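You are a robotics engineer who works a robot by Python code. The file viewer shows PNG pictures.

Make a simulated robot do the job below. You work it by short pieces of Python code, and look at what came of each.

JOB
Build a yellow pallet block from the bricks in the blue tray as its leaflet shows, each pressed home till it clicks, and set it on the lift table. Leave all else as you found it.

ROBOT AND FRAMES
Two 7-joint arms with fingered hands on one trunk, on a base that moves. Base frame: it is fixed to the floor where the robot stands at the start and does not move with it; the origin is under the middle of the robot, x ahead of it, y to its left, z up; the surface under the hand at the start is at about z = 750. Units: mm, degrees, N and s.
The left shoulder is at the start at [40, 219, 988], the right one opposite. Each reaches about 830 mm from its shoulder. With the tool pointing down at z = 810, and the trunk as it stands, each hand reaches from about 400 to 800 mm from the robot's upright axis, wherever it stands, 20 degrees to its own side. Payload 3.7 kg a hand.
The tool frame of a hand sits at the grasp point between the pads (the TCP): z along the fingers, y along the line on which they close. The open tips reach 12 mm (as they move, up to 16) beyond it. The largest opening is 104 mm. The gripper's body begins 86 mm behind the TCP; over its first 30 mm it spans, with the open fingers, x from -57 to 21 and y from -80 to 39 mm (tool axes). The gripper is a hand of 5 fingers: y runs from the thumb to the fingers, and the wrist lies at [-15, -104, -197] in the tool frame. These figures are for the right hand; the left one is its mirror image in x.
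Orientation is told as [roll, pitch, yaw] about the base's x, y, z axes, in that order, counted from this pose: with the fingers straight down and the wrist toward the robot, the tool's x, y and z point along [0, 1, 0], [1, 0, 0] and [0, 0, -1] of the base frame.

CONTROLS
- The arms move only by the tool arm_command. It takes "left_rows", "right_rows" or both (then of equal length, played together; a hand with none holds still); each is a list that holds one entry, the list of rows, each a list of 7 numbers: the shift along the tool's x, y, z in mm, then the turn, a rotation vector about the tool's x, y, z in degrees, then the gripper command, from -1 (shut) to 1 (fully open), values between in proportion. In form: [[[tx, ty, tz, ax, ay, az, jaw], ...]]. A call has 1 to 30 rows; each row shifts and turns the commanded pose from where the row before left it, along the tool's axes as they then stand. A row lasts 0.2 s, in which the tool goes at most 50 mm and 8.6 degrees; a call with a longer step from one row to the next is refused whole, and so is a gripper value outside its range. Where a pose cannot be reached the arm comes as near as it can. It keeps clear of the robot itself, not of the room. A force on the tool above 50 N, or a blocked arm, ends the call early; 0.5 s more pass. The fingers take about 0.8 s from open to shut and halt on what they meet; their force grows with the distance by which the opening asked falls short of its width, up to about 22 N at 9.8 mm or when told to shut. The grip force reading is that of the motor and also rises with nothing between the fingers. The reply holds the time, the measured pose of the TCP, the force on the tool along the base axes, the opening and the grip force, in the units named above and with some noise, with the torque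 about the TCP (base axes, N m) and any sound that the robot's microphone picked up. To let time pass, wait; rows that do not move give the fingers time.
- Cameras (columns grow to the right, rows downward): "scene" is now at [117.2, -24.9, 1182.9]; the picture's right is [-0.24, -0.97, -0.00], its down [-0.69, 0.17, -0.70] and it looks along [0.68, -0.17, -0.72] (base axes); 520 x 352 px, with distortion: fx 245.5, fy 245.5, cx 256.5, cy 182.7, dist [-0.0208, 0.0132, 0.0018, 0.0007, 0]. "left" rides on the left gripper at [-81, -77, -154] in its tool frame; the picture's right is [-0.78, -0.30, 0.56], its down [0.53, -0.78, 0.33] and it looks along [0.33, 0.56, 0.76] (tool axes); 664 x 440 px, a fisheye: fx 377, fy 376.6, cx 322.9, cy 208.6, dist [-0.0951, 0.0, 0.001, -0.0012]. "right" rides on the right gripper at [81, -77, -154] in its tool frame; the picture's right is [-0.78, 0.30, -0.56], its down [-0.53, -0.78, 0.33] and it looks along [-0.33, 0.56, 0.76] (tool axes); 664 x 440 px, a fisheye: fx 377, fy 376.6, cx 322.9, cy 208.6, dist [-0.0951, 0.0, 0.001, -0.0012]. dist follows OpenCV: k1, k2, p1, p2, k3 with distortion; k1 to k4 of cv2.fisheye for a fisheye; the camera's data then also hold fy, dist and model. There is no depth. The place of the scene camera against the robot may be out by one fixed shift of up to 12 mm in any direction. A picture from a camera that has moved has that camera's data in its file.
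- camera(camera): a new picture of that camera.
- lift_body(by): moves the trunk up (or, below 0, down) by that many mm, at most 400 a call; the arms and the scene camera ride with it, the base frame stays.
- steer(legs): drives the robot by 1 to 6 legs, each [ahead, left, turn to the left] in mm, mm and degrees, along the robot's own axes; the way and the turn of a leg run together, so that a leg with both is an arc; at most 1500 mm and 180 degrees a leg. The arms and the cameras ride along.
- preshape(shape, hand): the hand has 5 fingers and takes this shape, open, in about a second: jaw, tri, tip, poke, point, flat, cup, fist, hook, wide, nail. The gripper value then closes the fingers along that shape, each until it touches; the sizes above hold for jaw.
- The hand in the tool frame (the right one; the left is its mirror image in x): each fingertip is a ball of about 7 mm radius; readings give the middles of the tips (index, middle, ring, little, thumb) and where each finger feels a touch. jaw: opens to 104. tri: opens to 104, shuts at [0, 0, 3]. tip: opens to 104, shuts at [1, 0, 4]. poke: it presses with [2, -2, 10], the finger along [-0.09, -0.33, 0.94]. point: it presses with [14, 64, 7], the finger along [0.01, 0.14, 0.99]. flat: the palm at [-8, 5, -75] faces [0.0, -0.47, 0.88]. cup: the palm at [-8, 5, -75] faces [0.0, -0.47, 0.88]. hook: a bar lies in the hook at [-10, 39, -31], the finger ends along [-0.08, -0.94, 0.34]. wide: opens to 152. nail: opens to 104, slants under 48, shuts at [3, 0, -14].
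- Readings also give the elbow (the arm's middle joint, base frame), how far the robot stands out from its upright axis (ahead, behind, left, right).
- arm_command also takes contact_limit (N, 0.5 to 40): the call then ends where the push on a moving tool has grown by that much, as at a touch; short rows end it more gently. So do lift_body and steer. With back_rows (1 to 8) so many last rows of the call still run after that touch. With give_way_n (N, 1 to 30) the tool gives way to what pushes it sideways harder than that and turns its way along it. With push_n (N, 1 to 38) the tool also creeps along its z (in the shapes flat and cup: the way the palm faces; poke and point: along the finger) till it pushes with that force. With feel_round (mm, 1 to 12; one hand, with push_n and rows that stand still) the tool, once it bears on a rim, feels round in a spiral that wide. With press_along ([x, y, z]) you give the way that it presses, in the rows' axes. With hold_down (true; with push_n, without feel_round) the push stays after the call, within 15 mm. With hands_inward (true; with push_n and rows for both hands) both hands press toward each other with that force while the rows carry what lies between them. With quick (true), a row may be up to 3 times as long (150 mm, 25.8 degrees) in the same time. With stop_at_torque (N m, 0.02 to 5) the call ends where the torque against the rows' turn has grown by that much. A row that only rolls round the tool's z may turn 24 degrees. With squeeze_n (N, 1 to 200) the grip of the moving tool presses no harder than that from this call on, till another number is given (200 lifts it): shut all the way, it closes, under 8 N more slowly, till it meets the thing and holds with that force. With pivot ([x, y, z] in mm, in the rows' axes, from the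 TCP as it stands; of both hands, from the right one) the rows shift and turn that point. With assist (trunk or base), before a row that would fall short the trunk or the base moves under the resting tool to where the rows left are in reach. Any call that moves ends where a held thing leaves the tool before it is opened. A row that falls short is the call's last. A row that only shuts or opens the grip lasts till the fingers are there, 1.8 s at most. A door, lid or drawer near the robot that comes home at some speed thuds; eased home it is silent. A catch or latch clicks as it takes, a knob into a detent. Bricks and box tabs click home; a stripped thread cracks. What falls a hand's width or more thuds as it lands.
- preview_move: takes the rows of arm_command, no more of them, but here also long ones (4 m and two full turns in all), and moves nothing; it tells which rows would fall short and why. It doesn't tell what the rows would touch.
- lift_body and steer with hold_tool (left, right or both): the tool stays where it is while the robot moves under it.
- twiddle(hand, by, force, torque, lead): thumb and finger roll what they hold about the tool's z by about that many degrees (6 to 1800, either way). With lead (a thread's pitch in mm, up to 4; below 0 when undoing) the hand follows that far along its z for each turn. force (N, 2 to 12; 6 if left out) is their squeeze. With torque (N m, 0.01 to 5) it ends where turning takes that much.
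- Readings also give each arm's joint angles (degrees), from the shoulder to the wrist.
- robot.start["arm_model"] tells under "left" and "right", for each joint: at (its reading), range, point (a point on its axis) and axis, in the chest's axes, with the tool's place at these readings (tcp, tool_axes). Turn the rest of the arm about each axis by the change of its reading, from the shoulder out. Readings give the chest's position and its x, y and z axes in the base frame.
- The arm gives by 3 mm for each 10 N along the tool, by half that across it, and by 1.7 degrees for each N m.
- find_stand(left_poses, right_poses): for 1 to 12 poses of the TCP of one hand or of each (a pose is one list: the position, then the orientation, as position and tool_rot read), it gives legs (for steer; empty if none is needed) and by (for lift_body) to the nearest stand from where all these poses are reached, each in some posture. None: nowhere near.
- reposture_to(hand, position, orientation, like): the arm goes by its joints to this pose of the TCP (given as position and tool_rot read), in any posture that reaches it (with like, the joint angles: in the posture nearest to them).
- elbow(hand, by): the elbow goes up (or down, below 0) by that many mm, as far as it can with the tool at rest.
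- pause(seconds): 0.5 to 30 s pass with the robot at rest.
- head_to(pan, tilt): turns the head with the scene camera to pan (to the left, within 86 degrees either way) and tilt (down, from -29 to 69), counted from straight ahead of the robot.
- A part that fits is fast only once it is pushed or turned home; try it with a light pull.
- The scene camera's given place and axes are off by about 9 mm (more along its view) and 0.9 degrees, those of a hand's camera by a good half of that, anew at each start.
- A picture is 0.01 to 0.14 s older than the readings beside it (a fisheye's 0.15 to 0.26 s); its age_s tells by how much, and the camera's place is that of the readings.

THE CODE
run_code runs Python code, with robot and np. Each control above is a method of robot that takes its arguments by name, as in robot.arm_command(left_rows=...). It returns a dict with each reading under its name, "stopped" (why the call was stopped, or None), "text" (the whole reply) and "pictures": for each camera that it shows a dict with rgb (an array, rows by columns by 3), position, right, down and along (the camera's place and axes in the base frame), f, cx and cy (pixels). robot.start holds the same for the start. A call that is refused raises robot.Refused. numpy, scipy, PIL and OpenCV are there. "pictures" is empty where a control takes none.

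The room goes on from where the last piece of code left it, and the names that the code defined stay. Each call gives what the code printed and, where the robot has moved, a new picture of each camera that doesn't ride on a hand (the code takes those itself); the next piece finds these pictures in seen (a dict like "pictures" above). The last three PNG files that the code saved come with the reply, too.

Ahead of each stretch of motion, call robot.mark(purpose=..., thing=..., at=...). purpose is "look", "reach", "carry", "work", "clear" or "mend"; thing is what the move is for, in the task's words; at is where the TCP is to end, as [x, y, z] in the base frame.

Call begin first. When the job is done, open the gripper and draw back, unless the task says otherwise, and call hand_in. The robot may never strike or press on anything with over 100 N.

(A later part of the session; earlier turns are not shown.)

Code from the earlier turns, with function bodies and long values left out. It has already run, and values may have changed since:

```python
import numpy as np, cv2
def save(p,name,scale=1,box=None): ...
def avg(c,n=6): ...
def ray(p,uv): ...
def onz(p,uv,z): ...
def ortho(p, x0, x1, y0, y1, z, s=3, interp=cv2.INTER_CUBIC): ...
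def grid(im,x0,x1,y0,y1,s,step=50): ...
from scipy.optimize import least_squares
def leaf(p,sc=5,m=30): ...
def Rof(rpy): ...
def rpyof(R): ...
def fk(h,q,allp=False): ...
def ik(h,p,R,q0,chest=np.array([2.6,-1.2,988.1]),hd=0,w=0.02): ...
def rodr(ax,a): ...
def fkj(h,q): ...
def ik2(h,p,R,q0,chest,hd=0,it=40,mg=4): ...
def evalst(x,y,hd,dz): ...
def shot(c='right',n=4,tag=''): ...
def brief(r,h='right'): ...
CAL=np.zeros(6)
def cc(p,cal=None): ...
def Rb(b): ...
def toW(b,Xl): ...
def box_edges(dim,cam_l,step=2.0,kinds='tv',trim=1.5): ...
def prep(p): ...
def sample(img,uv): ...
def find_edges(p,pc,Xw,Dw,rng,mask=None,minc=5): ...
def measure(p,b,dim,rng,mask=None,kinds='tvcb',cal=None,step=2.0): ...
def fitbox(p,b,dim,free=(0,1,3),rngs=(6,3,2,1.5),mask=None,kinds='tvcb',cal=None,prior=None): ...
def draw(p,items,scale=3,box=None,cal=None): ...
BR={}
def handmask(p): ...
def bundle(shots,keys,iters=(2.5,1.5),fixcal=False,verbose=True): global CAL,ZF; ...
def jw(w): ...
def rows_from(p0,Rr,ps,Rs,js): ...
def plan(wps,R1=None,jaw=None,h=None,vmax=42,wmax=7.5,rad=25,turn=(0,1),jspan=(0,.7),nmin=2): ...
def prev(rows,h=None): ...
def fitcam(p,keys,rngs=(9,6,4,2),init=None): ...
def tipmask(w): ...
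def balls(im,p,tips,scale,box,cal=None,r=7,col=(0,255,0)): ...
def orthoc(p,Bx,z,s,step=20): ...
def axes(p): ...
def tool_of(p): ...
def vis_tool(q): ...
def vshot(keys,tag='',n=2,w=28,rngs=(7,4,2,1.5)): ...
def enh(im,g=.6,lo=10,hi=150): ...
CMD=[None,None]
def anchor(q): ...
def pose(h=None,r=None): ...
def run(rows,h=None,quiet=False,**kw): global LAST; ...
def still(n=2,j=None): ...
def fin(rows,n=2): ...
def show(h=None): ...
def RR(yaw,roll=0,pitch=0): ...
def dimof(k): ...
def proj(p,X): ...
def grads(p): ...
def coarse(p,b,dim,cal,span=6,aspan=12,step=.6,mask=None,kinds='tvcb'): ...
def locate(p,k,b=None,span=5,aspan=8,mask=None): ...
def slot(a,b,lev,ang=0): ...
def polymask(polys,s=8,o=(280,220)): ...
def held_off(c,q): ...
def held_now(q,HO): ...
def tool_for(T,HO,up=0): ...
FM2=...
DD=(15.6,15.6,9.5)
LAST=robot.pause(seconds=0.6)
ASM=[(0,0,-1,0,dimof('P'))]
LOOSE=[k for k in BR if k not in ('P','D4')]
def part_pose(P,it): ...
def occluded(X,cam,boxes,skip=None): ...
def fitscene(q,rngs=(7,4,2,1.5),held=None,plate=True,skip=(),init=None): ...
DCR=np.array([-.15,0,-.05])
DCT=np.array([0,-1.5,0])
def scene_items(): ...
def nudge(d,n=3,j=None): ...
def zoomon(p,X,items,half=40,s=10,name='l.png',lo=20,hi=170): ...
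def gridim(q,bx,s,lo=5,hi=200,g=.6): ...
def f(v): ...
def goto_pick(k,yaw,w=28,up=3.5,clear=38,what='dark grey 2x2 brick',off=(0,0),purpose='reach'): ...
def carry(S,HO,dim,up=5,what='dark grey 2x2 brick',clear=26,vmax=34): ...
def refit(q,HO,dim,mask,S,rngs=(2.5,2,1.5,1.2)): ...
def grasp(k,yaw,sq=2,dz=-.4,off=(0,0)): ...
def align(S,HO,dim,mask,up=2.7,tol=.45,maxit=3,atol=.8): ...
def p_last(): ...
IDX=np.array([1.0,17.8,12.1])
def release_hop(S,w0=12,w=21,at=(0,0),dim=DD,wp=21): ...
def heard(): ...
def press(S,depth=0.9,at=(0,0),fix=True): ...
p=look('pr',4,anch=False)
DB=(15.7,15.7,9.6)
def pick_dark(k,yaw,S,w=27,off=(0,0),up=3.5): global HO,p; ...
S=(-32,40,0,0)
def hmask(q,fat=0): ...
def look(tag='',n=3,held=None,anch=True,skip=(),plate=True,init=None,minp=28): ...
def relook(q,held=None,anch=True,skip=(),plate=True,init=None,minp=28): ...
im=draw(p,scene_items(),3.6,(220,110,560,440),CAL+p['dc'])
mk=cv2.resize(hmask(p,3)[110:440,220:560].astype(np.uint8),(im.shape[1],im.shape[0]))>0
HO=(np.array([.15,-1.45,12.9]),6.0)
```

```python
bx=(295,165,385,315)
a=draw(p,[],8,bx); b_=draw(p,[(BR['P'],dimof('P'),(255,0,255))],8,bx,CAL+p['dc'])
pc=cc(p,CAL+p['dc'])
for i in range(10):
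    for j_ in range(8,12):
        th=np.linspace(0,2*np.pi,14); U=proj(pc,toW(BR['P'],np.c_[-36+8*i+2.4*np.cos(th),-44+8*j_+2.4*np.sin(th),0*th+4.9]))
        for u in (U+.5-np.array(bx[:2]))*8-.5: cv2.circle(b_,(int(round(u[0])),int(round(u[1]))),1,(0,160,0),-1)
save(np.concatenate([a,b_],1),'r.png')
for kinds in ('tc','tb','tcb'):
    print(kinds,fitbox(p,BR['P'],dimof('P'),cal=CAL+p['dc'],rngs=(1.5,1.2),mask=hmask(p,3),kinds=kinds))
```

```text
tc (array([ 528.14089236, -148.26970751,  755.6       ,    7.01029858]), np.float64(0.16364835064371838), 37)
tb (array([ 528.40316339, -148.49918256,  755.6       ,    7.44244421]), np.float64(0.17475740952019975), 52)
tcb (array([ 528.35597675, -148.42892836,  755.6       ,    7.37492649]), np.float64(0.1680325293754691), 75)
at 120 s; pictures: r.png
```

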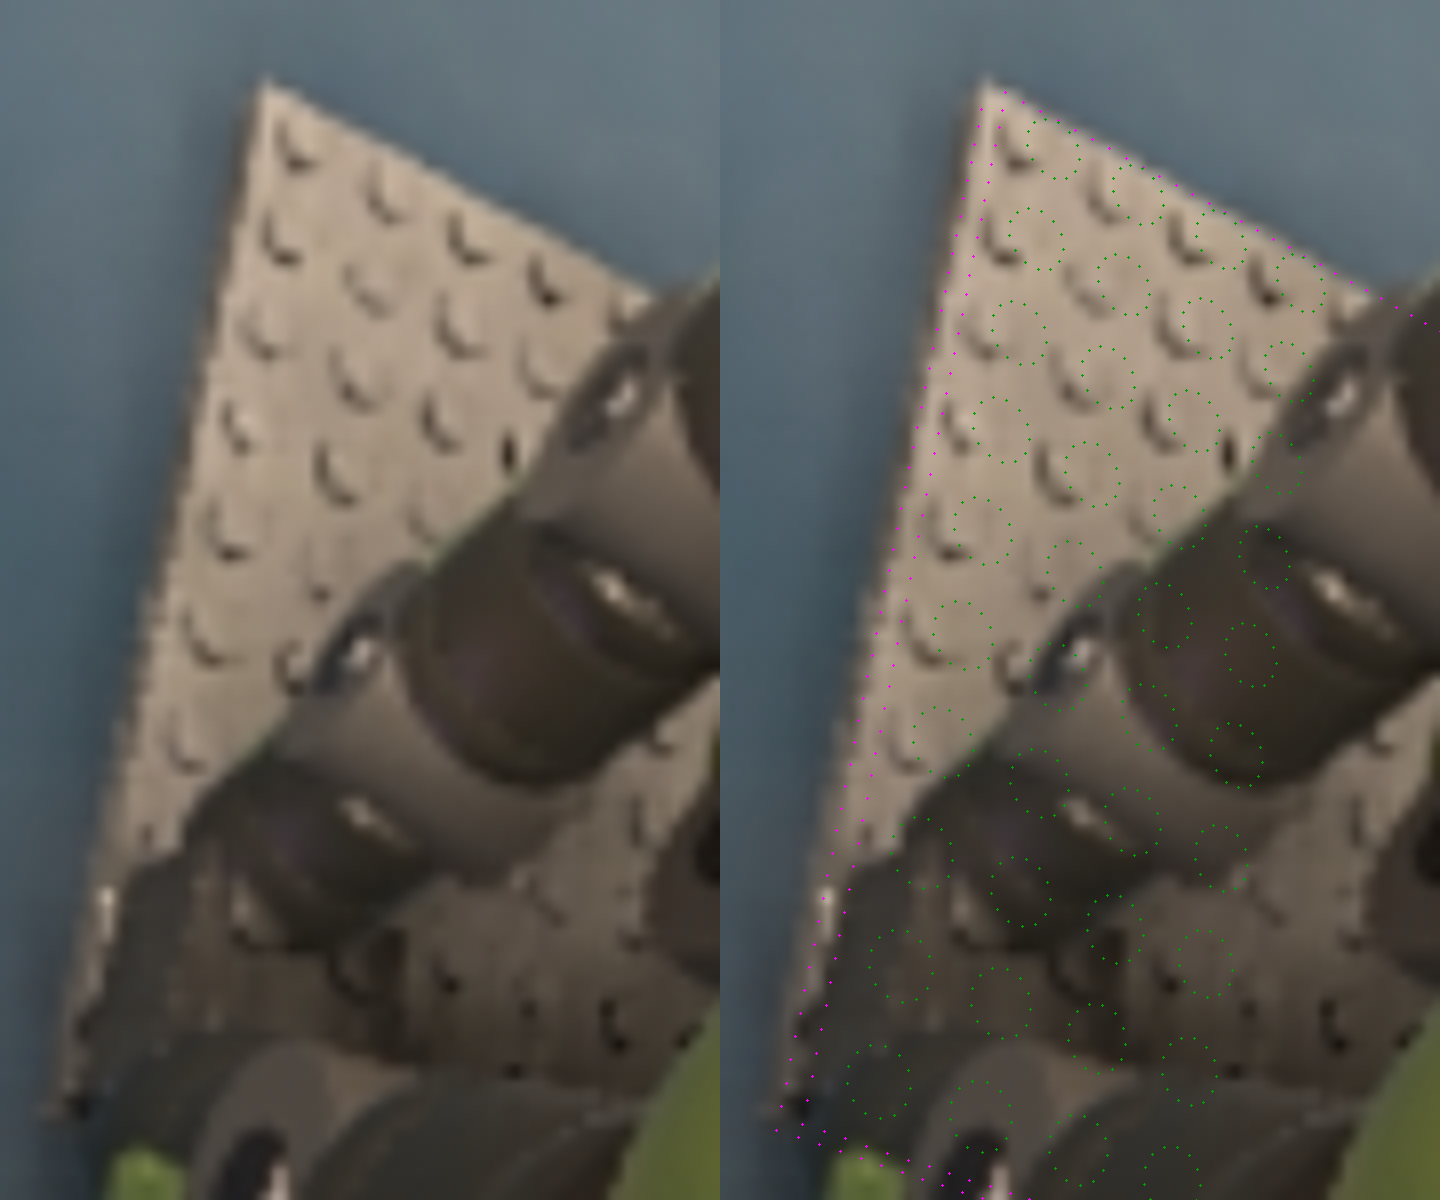

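```python
import inspect
def fitscene(q,rngs=(7,4,2,1.5),held=None,plate=True,skip=(),init=None):
    dc=np.array(q.get('dc',np.zeros(6)) if init is None else init,float); P=BR['P'].copy(); P0=P.copy(); mask=hmask(q,3)
    keys=[k for k in LOOSE if k not in skip]
    for rng in rngs:
        cal=CAL+dc; pc=cc(q,cal); q['dc']=dc
        boxes=[(BR[k],dimof(k)) for k in keys]+[(part_pose(P,it),it[4]) for it in ASM]
        extra=[(BR[k],dimof(k)) for k in LOOSE if k in skip]
        if held is not None:
            hb=held_now(q,held[0]); extra.append((hb-[0,0,1,0],tuple(np.array(held[1])+[3,3,2])))
        obs=[]
        for i,(b,d) in enumerate(boxes):
            u=proj(pc,b[:3])
            if not(-90<u[0]<750 and -90<u[1]<530): continue
            isA=i>=len(keys)
            kinds='tc' if d[2]<5 else ('tvcb' if isA else ('tvcb' if rng>3 else 'tvc'))
            Xl,m,n,w=measure(q,b,d,rng,mask,kinds,cal)
            if len(Xl)==0: continue
            X=toW(b,Xl); ok=~occluded(X,pc['position'],boxes+extra,i)
            if ok.sum()<3: continue
            obs.append((isA,(X[ok]-P[:3])@Rb(P) if isA else X[ok],m[ok],n[ok],w[ok]))
        def cat(flag):
            L=[o for o in obs if o[0]==flag]
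            return [np.concatenate([o[j] for o in L]) for j in (1,2,3,4)] if L else [np.zeros((0,3)),np.zeros((0,2)),np.zeros((0,2)),np.zeros(0)]
        XS,mS,nS,wS=cat(False); XA,mA,nA,wA=cat(True)
        def f(v):
            pc=cc(q,CAL+v[:6]); Pp=np.array([v[6],v[7],P[2],v[8]])
            return np.r_[wS*((proj(pc,XS)-mS)*nS).sum(1),wA*((proj(pc,toW(Pp,XA))-mA)*nA).sum(1),(v[:3]-DCR)*max(2,rng*3),(v[3:6]-DCT)*.05*rng,(v[6:]-P0[[0,1,3]])*((.03 if rng<3 else .2) if plate else 50)]
        s=least_squares(f,np.r_[dc,P[[0,1,3]]],loss='soft_l1',f_scale=rng/7); dc=s.x[:6]; P[[0,1,3]]=s.x[6:]
    q['dc']=dc; q['P']=P; q['nobs']=(len(wS),len(wA)); q['med']=np.median(np.abs(s.fun[:len(wS)+len(wA)]))
    return P
def studs(im,q,b,dim,bx,s,col=(0,170,0)):
    pc=cc(q,CAL+q['dc']); nx=int(round(dim[0]/8)); ny=int(round(dim[1]/8)); th=np.linspace(0,2*np.pi,12)
    for i in range(nx):
        for j_ in range(ny):
            U=proj(pc,toW(b,np.c_[8*(i-(nx-1)/2)+2.4*np.cos(th),8*(j_-(ny-1)/2)+2.4*np.sin(th),0*th+dim[2]+1.7]))
            for u in (U+.5-np.array(bx[:2]))*s-.5:
                if abs(u).max()<4000: cv2.circle(im,(int(round(u[0])),int(round(u[1]))),1,col,-1)
    return im
relook(p,(HO,DD))
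b_=studs(draw(p,[(BR['P'],dimof('P'),(255,0,255))],6,bx,CAL+p['dc']),p,BR['P'],dimof('P'),bx,6); save(b_,'r.png')
print((held_now(p,HO)-slot(*S)).round(2))
```

```text
hover vis [ 491.62 -109.34  776.81] [-0.16  0.14 -1.74] plate d [-0.2   1.66  0.05] n (428, 49) med 0.17   vis-cmd [-0. -0.  0.] [ 0.  0. -0.]
[-1.11  2.14  5.11 -3.23]
at 120 s; pictures: r.png
```

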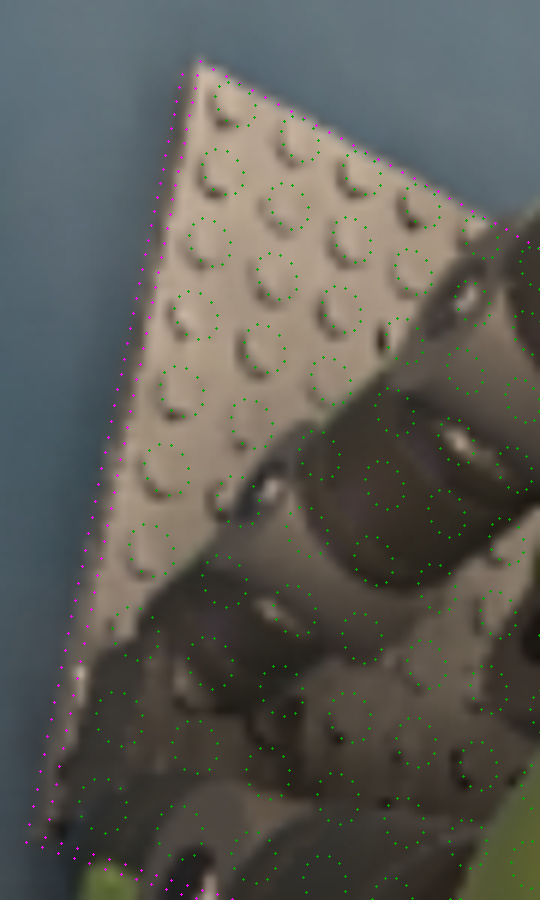

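```python
HO,p=align(S,HO,DD,None,up=2.7,tol=.8,maxit=2)
robot.mark(purpose='work',thing='dark grey 2x2 brick',at=[474,-112,770])
p,c=release_hop(S); zoomon(p,c,[(slot(*S)+[0,0,1.1,0],DD,(0,255,0))],35,9)
```

```text
al vis [ 493.08 -110.68  774.11] [-0.24 -0.09  1.75] plate d [0.07 0.05 0.08] n (413, 46) med 0.18   vis-cmd [ 0.34  0.71 -0.28] [-0.07 -0.24  0.25]
   err [0.38 0.69 2.41 0.17] F [0.04, -0.06, -0.02] 
t 124.4 p [475.1, -107.4, 784.3] [-0.1, -0.1, 1.8] F [0.1, -0.3, 0.2] T [0.02, 0.01, 0.02] w 21.6 g 0.1 idx [1.2, 17.0, 4.9] th [-0.4, -19.4, 2.6]   {'mean force': [-0.14, 0.06, -0.02]}
hop vis [ 473.42 -112.94  785.55] [-0.25 -0.07  1.74] plate d [-0.14  0.03 -0.15] n (439, 84) med 0.17   vis-cmd [-0.07 -0.13  0.37] [-0.02  0.02 -0.01]
  rest [ 2.39  0.4   0.6  -2.86] 0.17 40
  rest [ 1.85  0.96  1.7  -2.88] 0.18 41
at 124 s; pictures: scene, l.png
```

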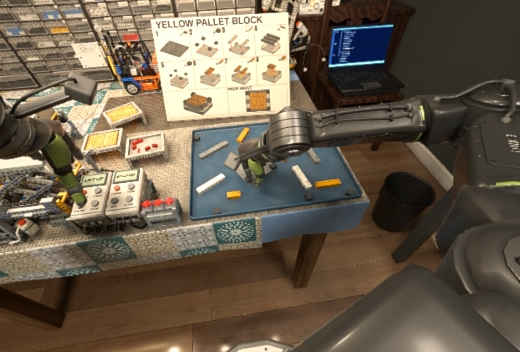

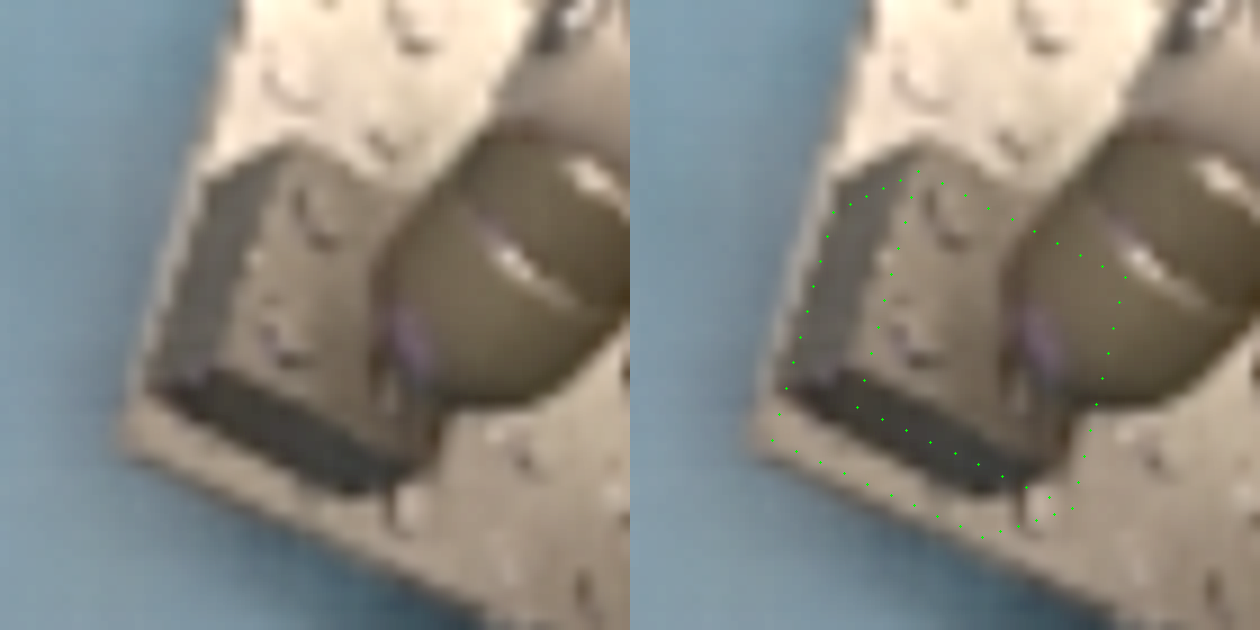

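```python
T=slot(*S); d=(c-T)[:2]; cur=(CMD[0]+CMD[1]@IDX)[:2]-T[:2]; dz=CMD[0][2]-779.6; print(d,cur,dz)
rows=nudge([*(d-cur),-2],0)+nudge([0,0,-(dz-2)/2],0)*2+still(1)+nudge([*(-d*.65),0],0)*2+still(3)
run(rows)
def rest(q,S,dim=DD,dzs=(0.6,1.7)):
    T=slot(*S); mk=hmask(q,-3)
    for dz in dzs:
        c0_,s=coarse(q,T+[0,0,dz,0],dim,CAL+q['dc'],2.4,6 if dim[0]<20 else 2,.4,mk)
        c,e,n=fitbox(q,c0_,dim,cal=CAL+q['dc'],rngs=(1.5,1.2),mask=mk); d=c-T; d[:3]=Rb(T).T@d[:3]; print('  rest',d.round(2),round(e,2),n)
    return c
p=look('sl',8,anch=False); c=rest(p,S); zoomon(p,c,[(slot(*S)+[0,0,1.1,0],DD,(0,255,0))],35,9)
```

```text
[1.70662781 1.19426116] [-0.02672429 -0.26282625] 5.945221994333565
t 126.5 p [474.2, -107.8, 777.5] [-0.2, -0.3, 1.7] F [0.9, -2.9, 3.2] T [-0.05, -0.1, -0.06] w 22.5 g 0.1 idx [1.2, 17.0, 4.9] th [-0.4, -19.4, 2.6]   {'mean force': [0.43, -1.53, 3.19]}
sl vis [ 473.46 -113.    779.5 ] [-0.31 -0.2   1.63] plate d [-0.07  0.04 -0.12] n (431, 79) med 0.15 
  rest [2.03 1.85 0.6  7.71] 0.38 27
  rest [1.44 2.37 1.7  8.8 ] 0.38 25
at 127 s; pictures: scene, l.png
```

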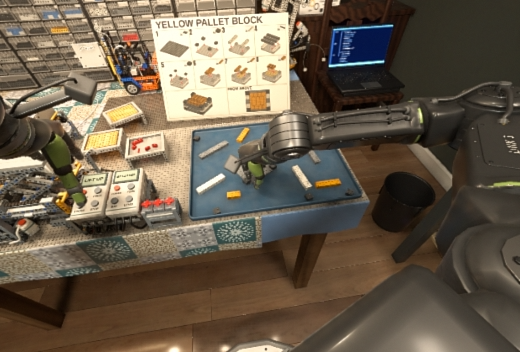

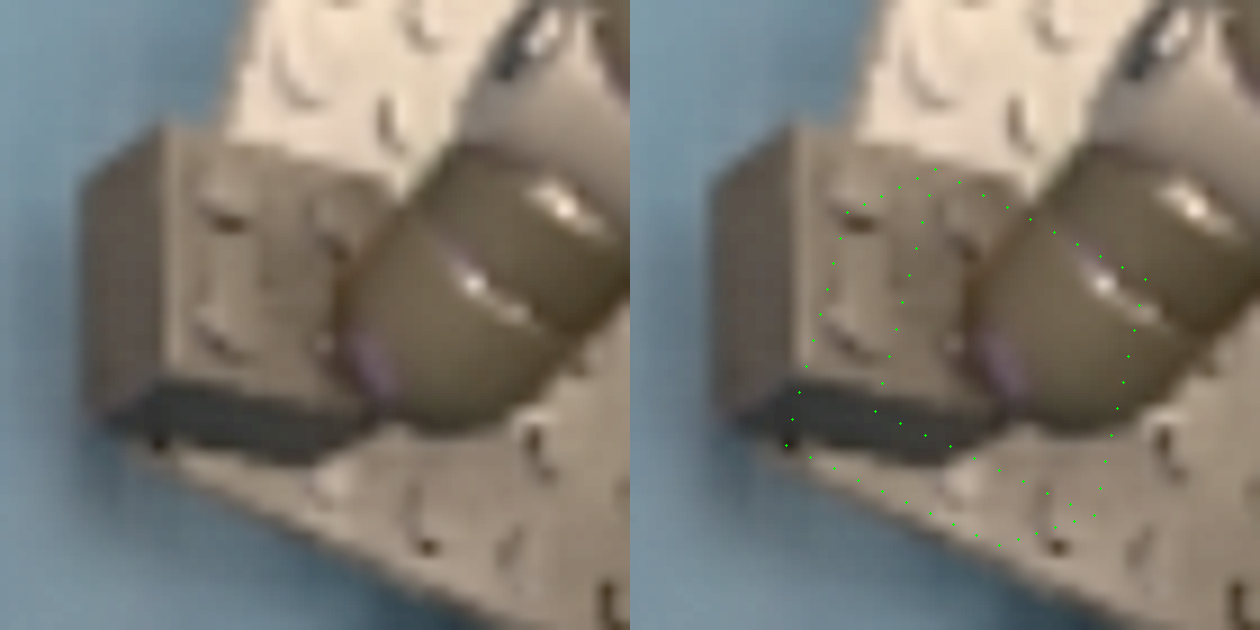

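```python
robot.mark(purpose='mend',thing='dark grey 2x2 brick',at=[493,-104,773])
c0=CMD[0].copy(); g=toW(T,np.array([2,6,0]))
run(fin(plan([c0+[0,0,11],[g[0]-1,g[1],c0[2]+11]],RR(T[3]+14),jw(30),vmax=8,rad=2,turn=(.35,1),jspan=(.35,.9)),4))
p=look('re',8); T=slot(*S)
b0=np.r_[toW(T,np.array([2,6,1.7])),T[3]+16]
c,s=coarse(p,b0,DD,CAL+p['dc'],4,14,.5,hmask(p,-2)); c,e,n=fitbox(p,c,DD,cal=CAL+p['dc'],rngs=(1.5,1.2),mask=hmask(p,-2)); print(c,(c-T).round(2),e,n)
zoomon(p,c,[(c,DD)],40,8)
```

```text
t 128.6 p [493.6, -98.8, 789.9] [-0.1, -0.2, 21.3] F [-0.3, 0.7, 0.0] T [0.0, -0.01, -0.02] w 26.7 g 0.0 idx [0.2, 21.7, 3.9] th [-0.4, -22.8, 3.0]   {'mean force': [0.0, -0.04, -0.12]}
re vis [ 492.91 -104.85  790.55] [-0.1  -0.1  21.31] plate d [ 0.65 -0.03 -0.27] n (420, 46) med 0.17   vis-cmd [ 1.48  0.13 -0.05] [-0.05 -0.13 -0.11]
[ 489.81086645 -102.59370611  760.5           9.94241329] [-2.24  8.34  1.7   2.91] 0.33988481549578287 48
at 129 s; pictures: scene, l.png
```

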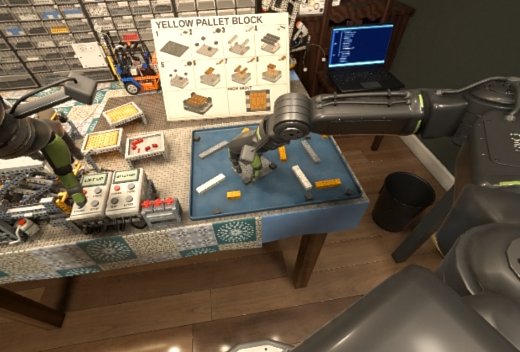

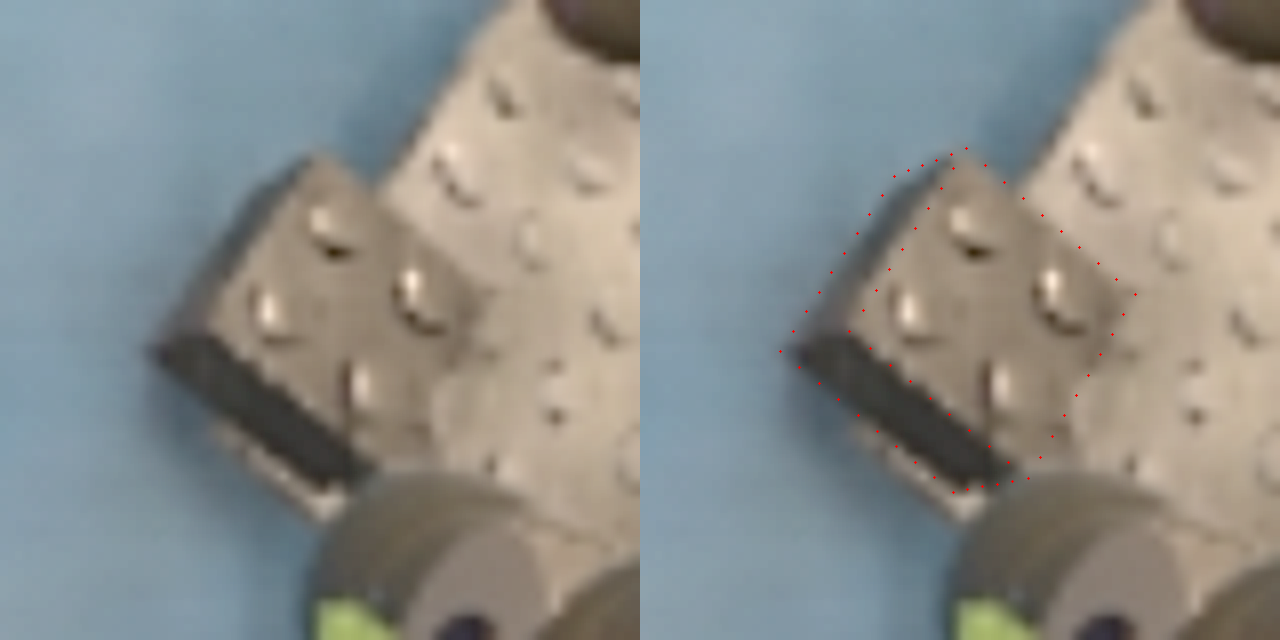

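```python
for z in (759.3,760.0,760.7):
    c6,e,n=fitbox(p,np.r_[c[:2],z,c[3],-6,0],DD,free=(0,1,3,4,5),cal=CAL+p['dc'],rngs=(2.5,2,1.5,1.2),mask=hmask(p,-2),prior=np.array([0,0,0,.01,.01])); d=Rb(T).T@(c6[:3]-T[:3]); print(c6.round(2),d.round(2),round(e,2),n)
    if z==760: cb=c6
zoomon(p,cb,[(cb,DD)],30,10)
```

```text
[ 490.49 -103.43  759.3     8.15   -4.94    0.79] [-0.63  7.63  0.5 ] 0.11 49
[ 490.07 -103.23  760.      8.11   -4.89    1.01] [-1.03  7.88  1.2 ] 0.11 49
[ 489.63 -103.04  760.7     8.06   -4.86    1.3 ] [-1.43  8.13  1.9 ] 0.12 49
at 129 s; pictures: l.png
```

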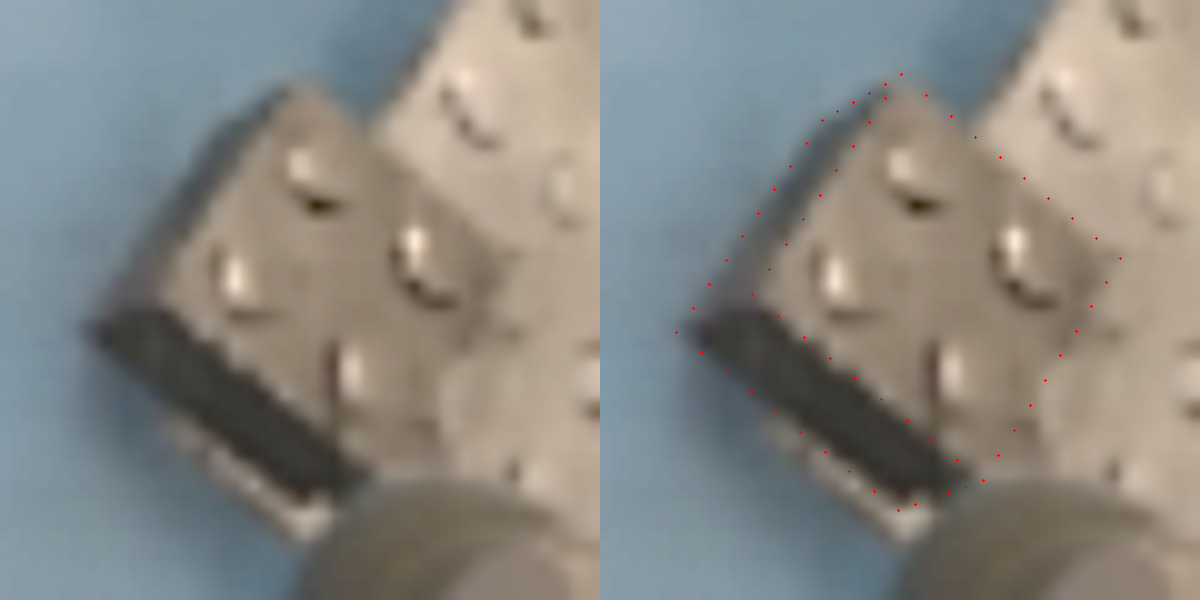

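```python
b=np.array([490.5,-103.4,759.3,8.1]); R=RR(b[3],-4.5)
tp=b[:3]-R@np.array([.5,-.5,12.8])
run(fin(plan([tp+[0,0,9],tp],R,jw(26),vmax=6,rad=3,turn=(0,.55)),3))
run(still(4,-1),squeeze_n=2)
p=look('g',8,anch=False)
c,e,n=fitbox(p,np.r_[b[:3],b[3]+5,-4.5,0],DD,cal=CAL+p['dc'],rngs=(2.5,2,1.5,1.2),mask=FM2); HO=held_off(c,p); print('grip',HO[0].round(2),round(HO[1],1),round(e,2),n)
zoomon(p,c,[(c,DD)],35,8,'r.png')
```

```text
t 130.1 p [491.8, -98.4, 771.2] [-4.0, 0.0, 8.4] F [-0.3, 0.2, 0.5] T [-0.03, -0.01, -0.03] w 25.1 g 0.0 idx [0.4, 20.8, 4.5] th [0.0, -20.7, 2.7]   {'mean force': [0.38, -0.06, 0.39]}
t 131.7 p [492.2, -96.8, 774.6] [-3.9, -0.3, 8.5] F [-0.4, 3.1, 8.1] T [0.05, 0.0, -0.01] w 0.0 g 2.0 idx [2.4, 2.3, 3.5] th [0.1, -9.2, 2.4]   {'mean force': [-0.12, 0.31, 2.64]}
g vis [ 490.97 -101.32  776.15] [-4.04 -0.14  8.45] plate d [-1.25  0.19  1.24] n (430, 56) med 0.18 
grip [-0.44 -2.46 16.92] 2.2 0.13 21
at 132 s; pictures: scene, r.png
```

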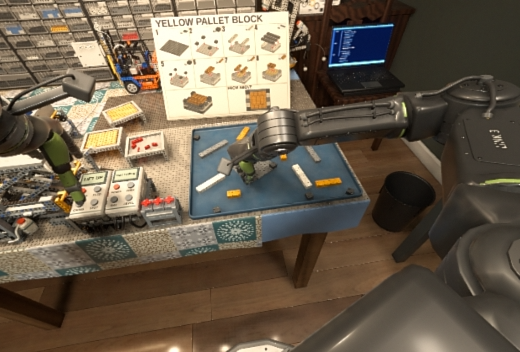

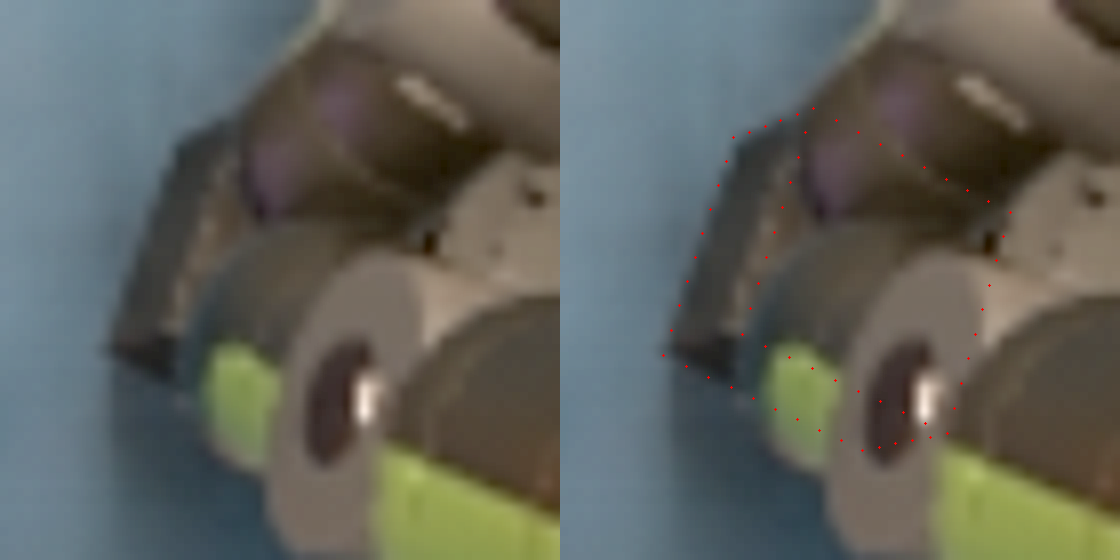

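```python
run([[0,0,-5,0,0,0,-1],[0,0,-7,0,0,0,-1],[0,0,-3,0,0,0,-1],[0,0,0,0,0,0,-1],[0,0,0,0,0,0,jw(27)]]+still(2,jw(27)))
p=look('re2',8); T=slot(*S)
c,s=coarse(p,np.r_[cb[:2],759.3,cb[3],-4,0],DD,CAL+p['dc'],4,12,.5,hmask(p,-2))
for z in (758.8,759.5):
    c6,e,n=fitbox(p,np.r_[c[:2],z,c[3:]],DD,free=(0,1,3,4,5),cal=CAL+p['dc'],rngs=(2.5,2,1.5,1.2),mask=hmask(p,-2),prior=np.array([0,0,0,.01,.01])); d=Rb(T).T@(c6[:3]-T[:3]); print(c6.round(2),d.round(2),round(e,2),n,T)
zoomon(p,c6,[(c6,DD)],35,9)
```

```text
t 135.2 p [491.9, -96.9, 785.5] [-4.3, 0.1, 8.0] F [0.6, 0.4, 0.0] T [-0.03, -0.04, 0.0] w 23.2 g 0.1 idx [0.1, 20.3, 3.3] th [-0.1, -21.8, 3.5]   {'mean force': [-0.02, 0.04, 0.07]}
re2 vis [ 489.87 -101.59  787.29] [-4.37  0.21  7.96] plate d [-0.7  -0.59  0.36] n (414, 40) med 0.19   vis-cmd [-0.89  0.08  0.23] [ 0.1   0.23 -0.14]
[ 488.4  -105.09  758.8     9.46   -9.78   -2.34] [ 0.38  7.3  -0.  ] 0.21 39 [ 489.11842624 -112.36880812  758.8           8.62746346]
[ 488.   -104.74  759.5     9.28   -9.77   -2.13] [0.04 7.71 0.7 ] 0.15 39 [ 489.11842624 -112.36880812  758.8           8.62746346]
at 135 s; pictures: scene, l.png
```

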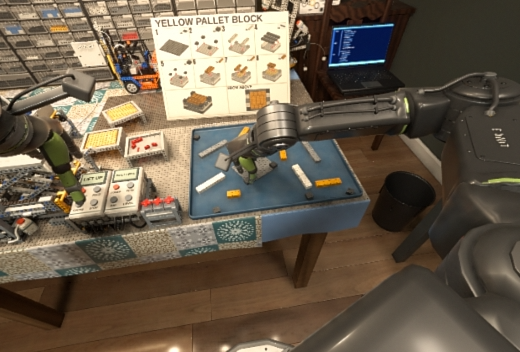

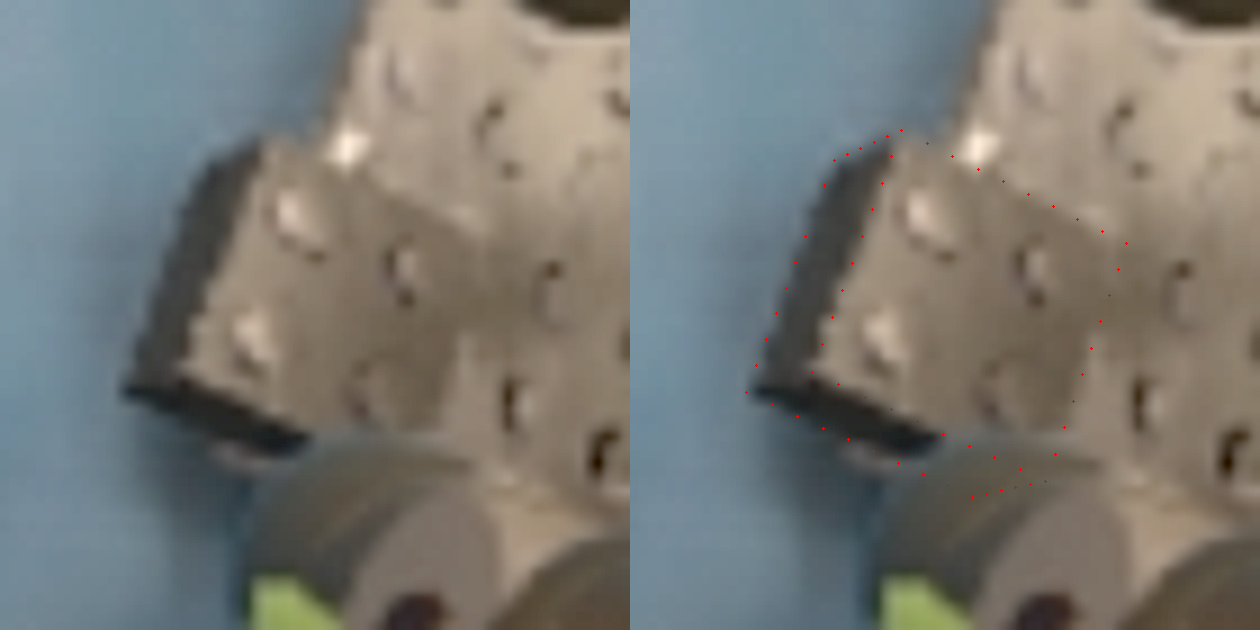

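```python
b=np.array([488.1,-104.85,759.3,9.2]); R=RR(b[3],-9)
tp=b[:3]-R@np.array([-.6,-.5,11.7]); print(tp)
run(fin(plan([tp+[0,0,8],tp],R,vmax=5,rad=3,turn=(0,.55)),4))
p=look('low',4); print('brick in tool',(p['vR'].T@(b[:3]-p['vt'])).round(2))
zoomon(p,b,[(np.r_[b,-9.7,-2],DD)],40,8)
```

```text
[ 488.2061926  -102.37833066  770.76209291]
t 137.1 p [488.9, -96.4, 769.1] [-8.7, -0.3, 9.5] F [-0.1, -0.1, -0.4] T [-0.02, 0.0, 0.06] w 23.5 g 0.1 idx [0.1, 20.3, 3.3] th [-0.1, -21.8, 3.5]   {'mean force': [0.41, 0.04, 0.05]}
low vis [ 488.1  -101.08  770.17] [-8.68 -0.16  9.43] plate d [-2.56  1.37 -2.96] n (409, 21) med 0.26 (plate kept)  vis-cmd [-0.11  1.29 -0.59] [ 0.34 -0.11  0.23]
brick in tool [-2.03 -0.64 11.3 ]
at 137 s; pictures: scene, l.png
```

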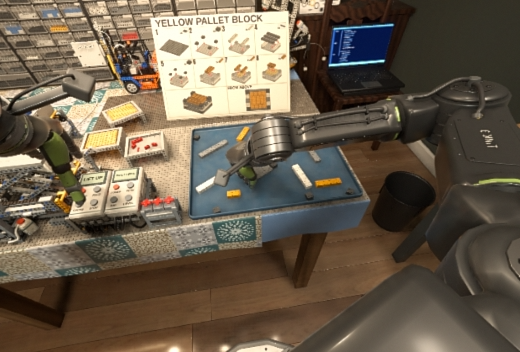

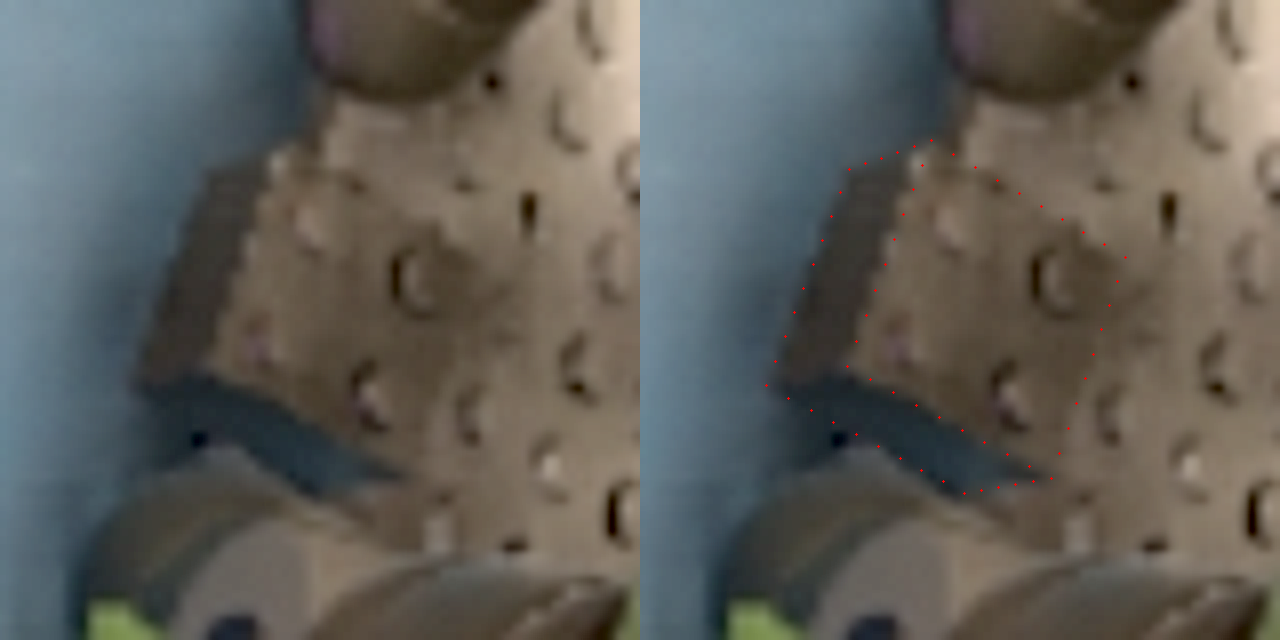

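```python
run(still(4,-1),squeeze_n=2)
gap=LAST['right_fingertips'][0][1]-LAST['right_fingertips'][4][1]
if gap>17.5:
    HO=(np.array([-2.0,-1.4,11.5]),6.0); T=slot(*S); tp,Rt=tool_for(T,HO,5.5); c0=CMD[0].copy()
    run(fin(plan([c0+[0,0,7],tp],Rt,vmax=4,rad=2,turn=(.3,1)),4))
    p=look('hover',10,(HO,DD)); H2,c=refit(p,HO,DD,FM2,S)
    zoomon(p,c,[(c,DD)],35,9)
    bx=(295,165,385,315); save(studs(draw(p,[(BR['P'],dimof('P'),(255,0,255))],6,bx,CAL+p['dc']),p,BR['P'],dimof('P'),bx,6),'r.png')
```

```text
t 138.7 p [488.8, -96.7, 769.3] [-9.0, 0.1, 9.6] F [-0.4, 0.0, 0.2] T [0.01, -0.02, 0.01] w 0.0 g 1.9 idx [1.1, 6.2, 4.9] th [-0.2, -12.8, 4.0]   {'mean force': [0.22, 0.07, 0.18], 'touch': [[1.4, 5.3, 5.2], None, None, None, [0.4, -11.0, 3.9]]}
t 141.2 p [490.9, -106.4, 775.7] [-0.2, -0.2, 2.8] F [-0.3, 1.5, 0.1] T [0.0, 0.01, 0.0] w 0.0 g 2.1 idx [2.1, 2.9, 4.3] th [-1.5, -8.9, 3.6]   {'mean force': [0.04, 0.53, 0.99]}
hover vis [ 490.43 -110.65  776.13] [-0.34 -0.11  2.78] plate d [1.65 0.39 5.23] n (408, 13) med 0.19 (plate kept)  vis-cmd [ 0.01 -0.35  0.32] [-0.34 -0.12  0.15]
held [-0.84  0.25 11.5 ] -3.63 (was [-2.  -1.4 11.5] 6.0 ) e 0.57 n 9 err [ 1.63  0.82  5.84 -9.48]
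at 141 s; pictures: scene, l.png, r.png
```

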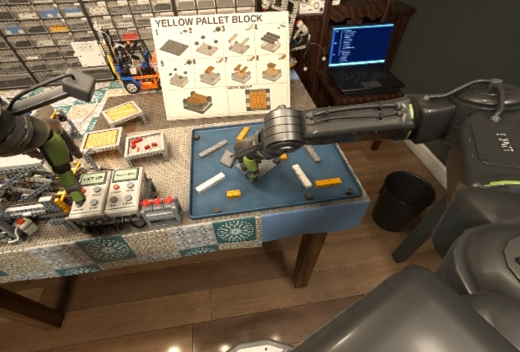

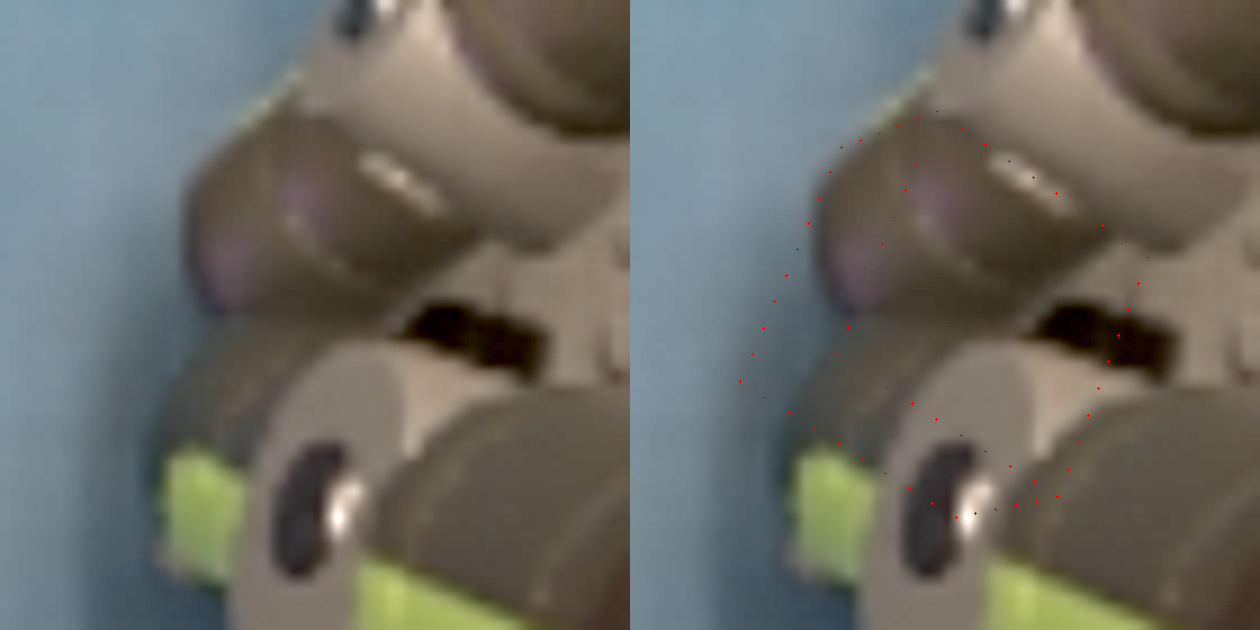

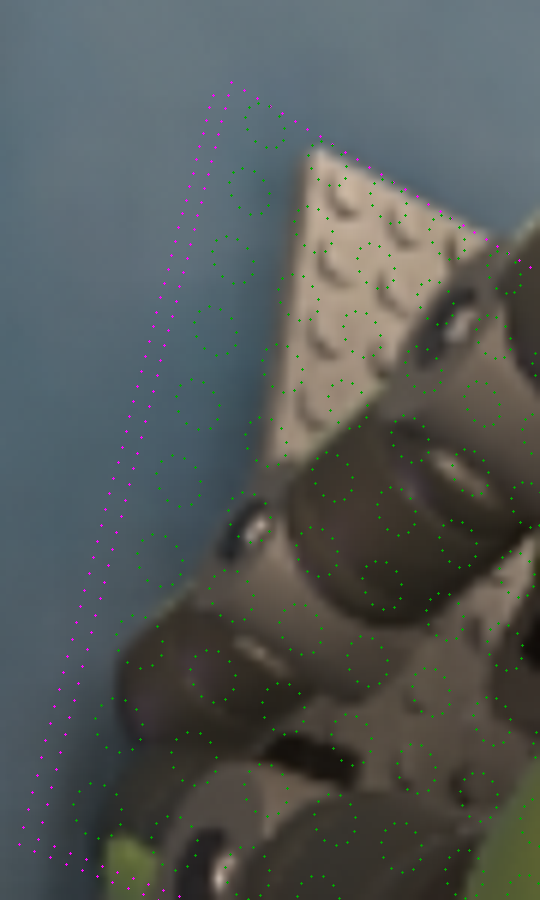

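```python
c0=CMD[0].copy()
run(fin(plan([c0+[0,0,16],c0+[2,-16,20]],RR(10),jaw=jw(34),jspan=(.55,1),vmax=10,rad=4,turn=(.4,1)),4))
q=shot(n=8,tag='lost'); q['ft']=np.array(LAST['right_fingertips']); fitscene(q,plate=False,init=np.r_[DCR,DCT]); p=q
save(draw(q,scene_items(),3.6,(200,120,540,440),CAL+q['dc']),'r.png')
s=avg('scene',4); save(s,'s.png',7,(180,110,370,225))
```

```text
t 143.0 p [494.9, -121.5, 795.6] [-0.2, 0.0, 9.6] F [0.5, -0.1, -0.1] T [-0.01, -0.01, 0.01] w 34.3 g 0.0 idx [-0.1, 23.6, 4.9] th [-0.3, -25.4, 2.6]   {'mean force': [-0.18, -0.07, -0.16]}
at 143 s; pictures: scene, r.png, s.png
```

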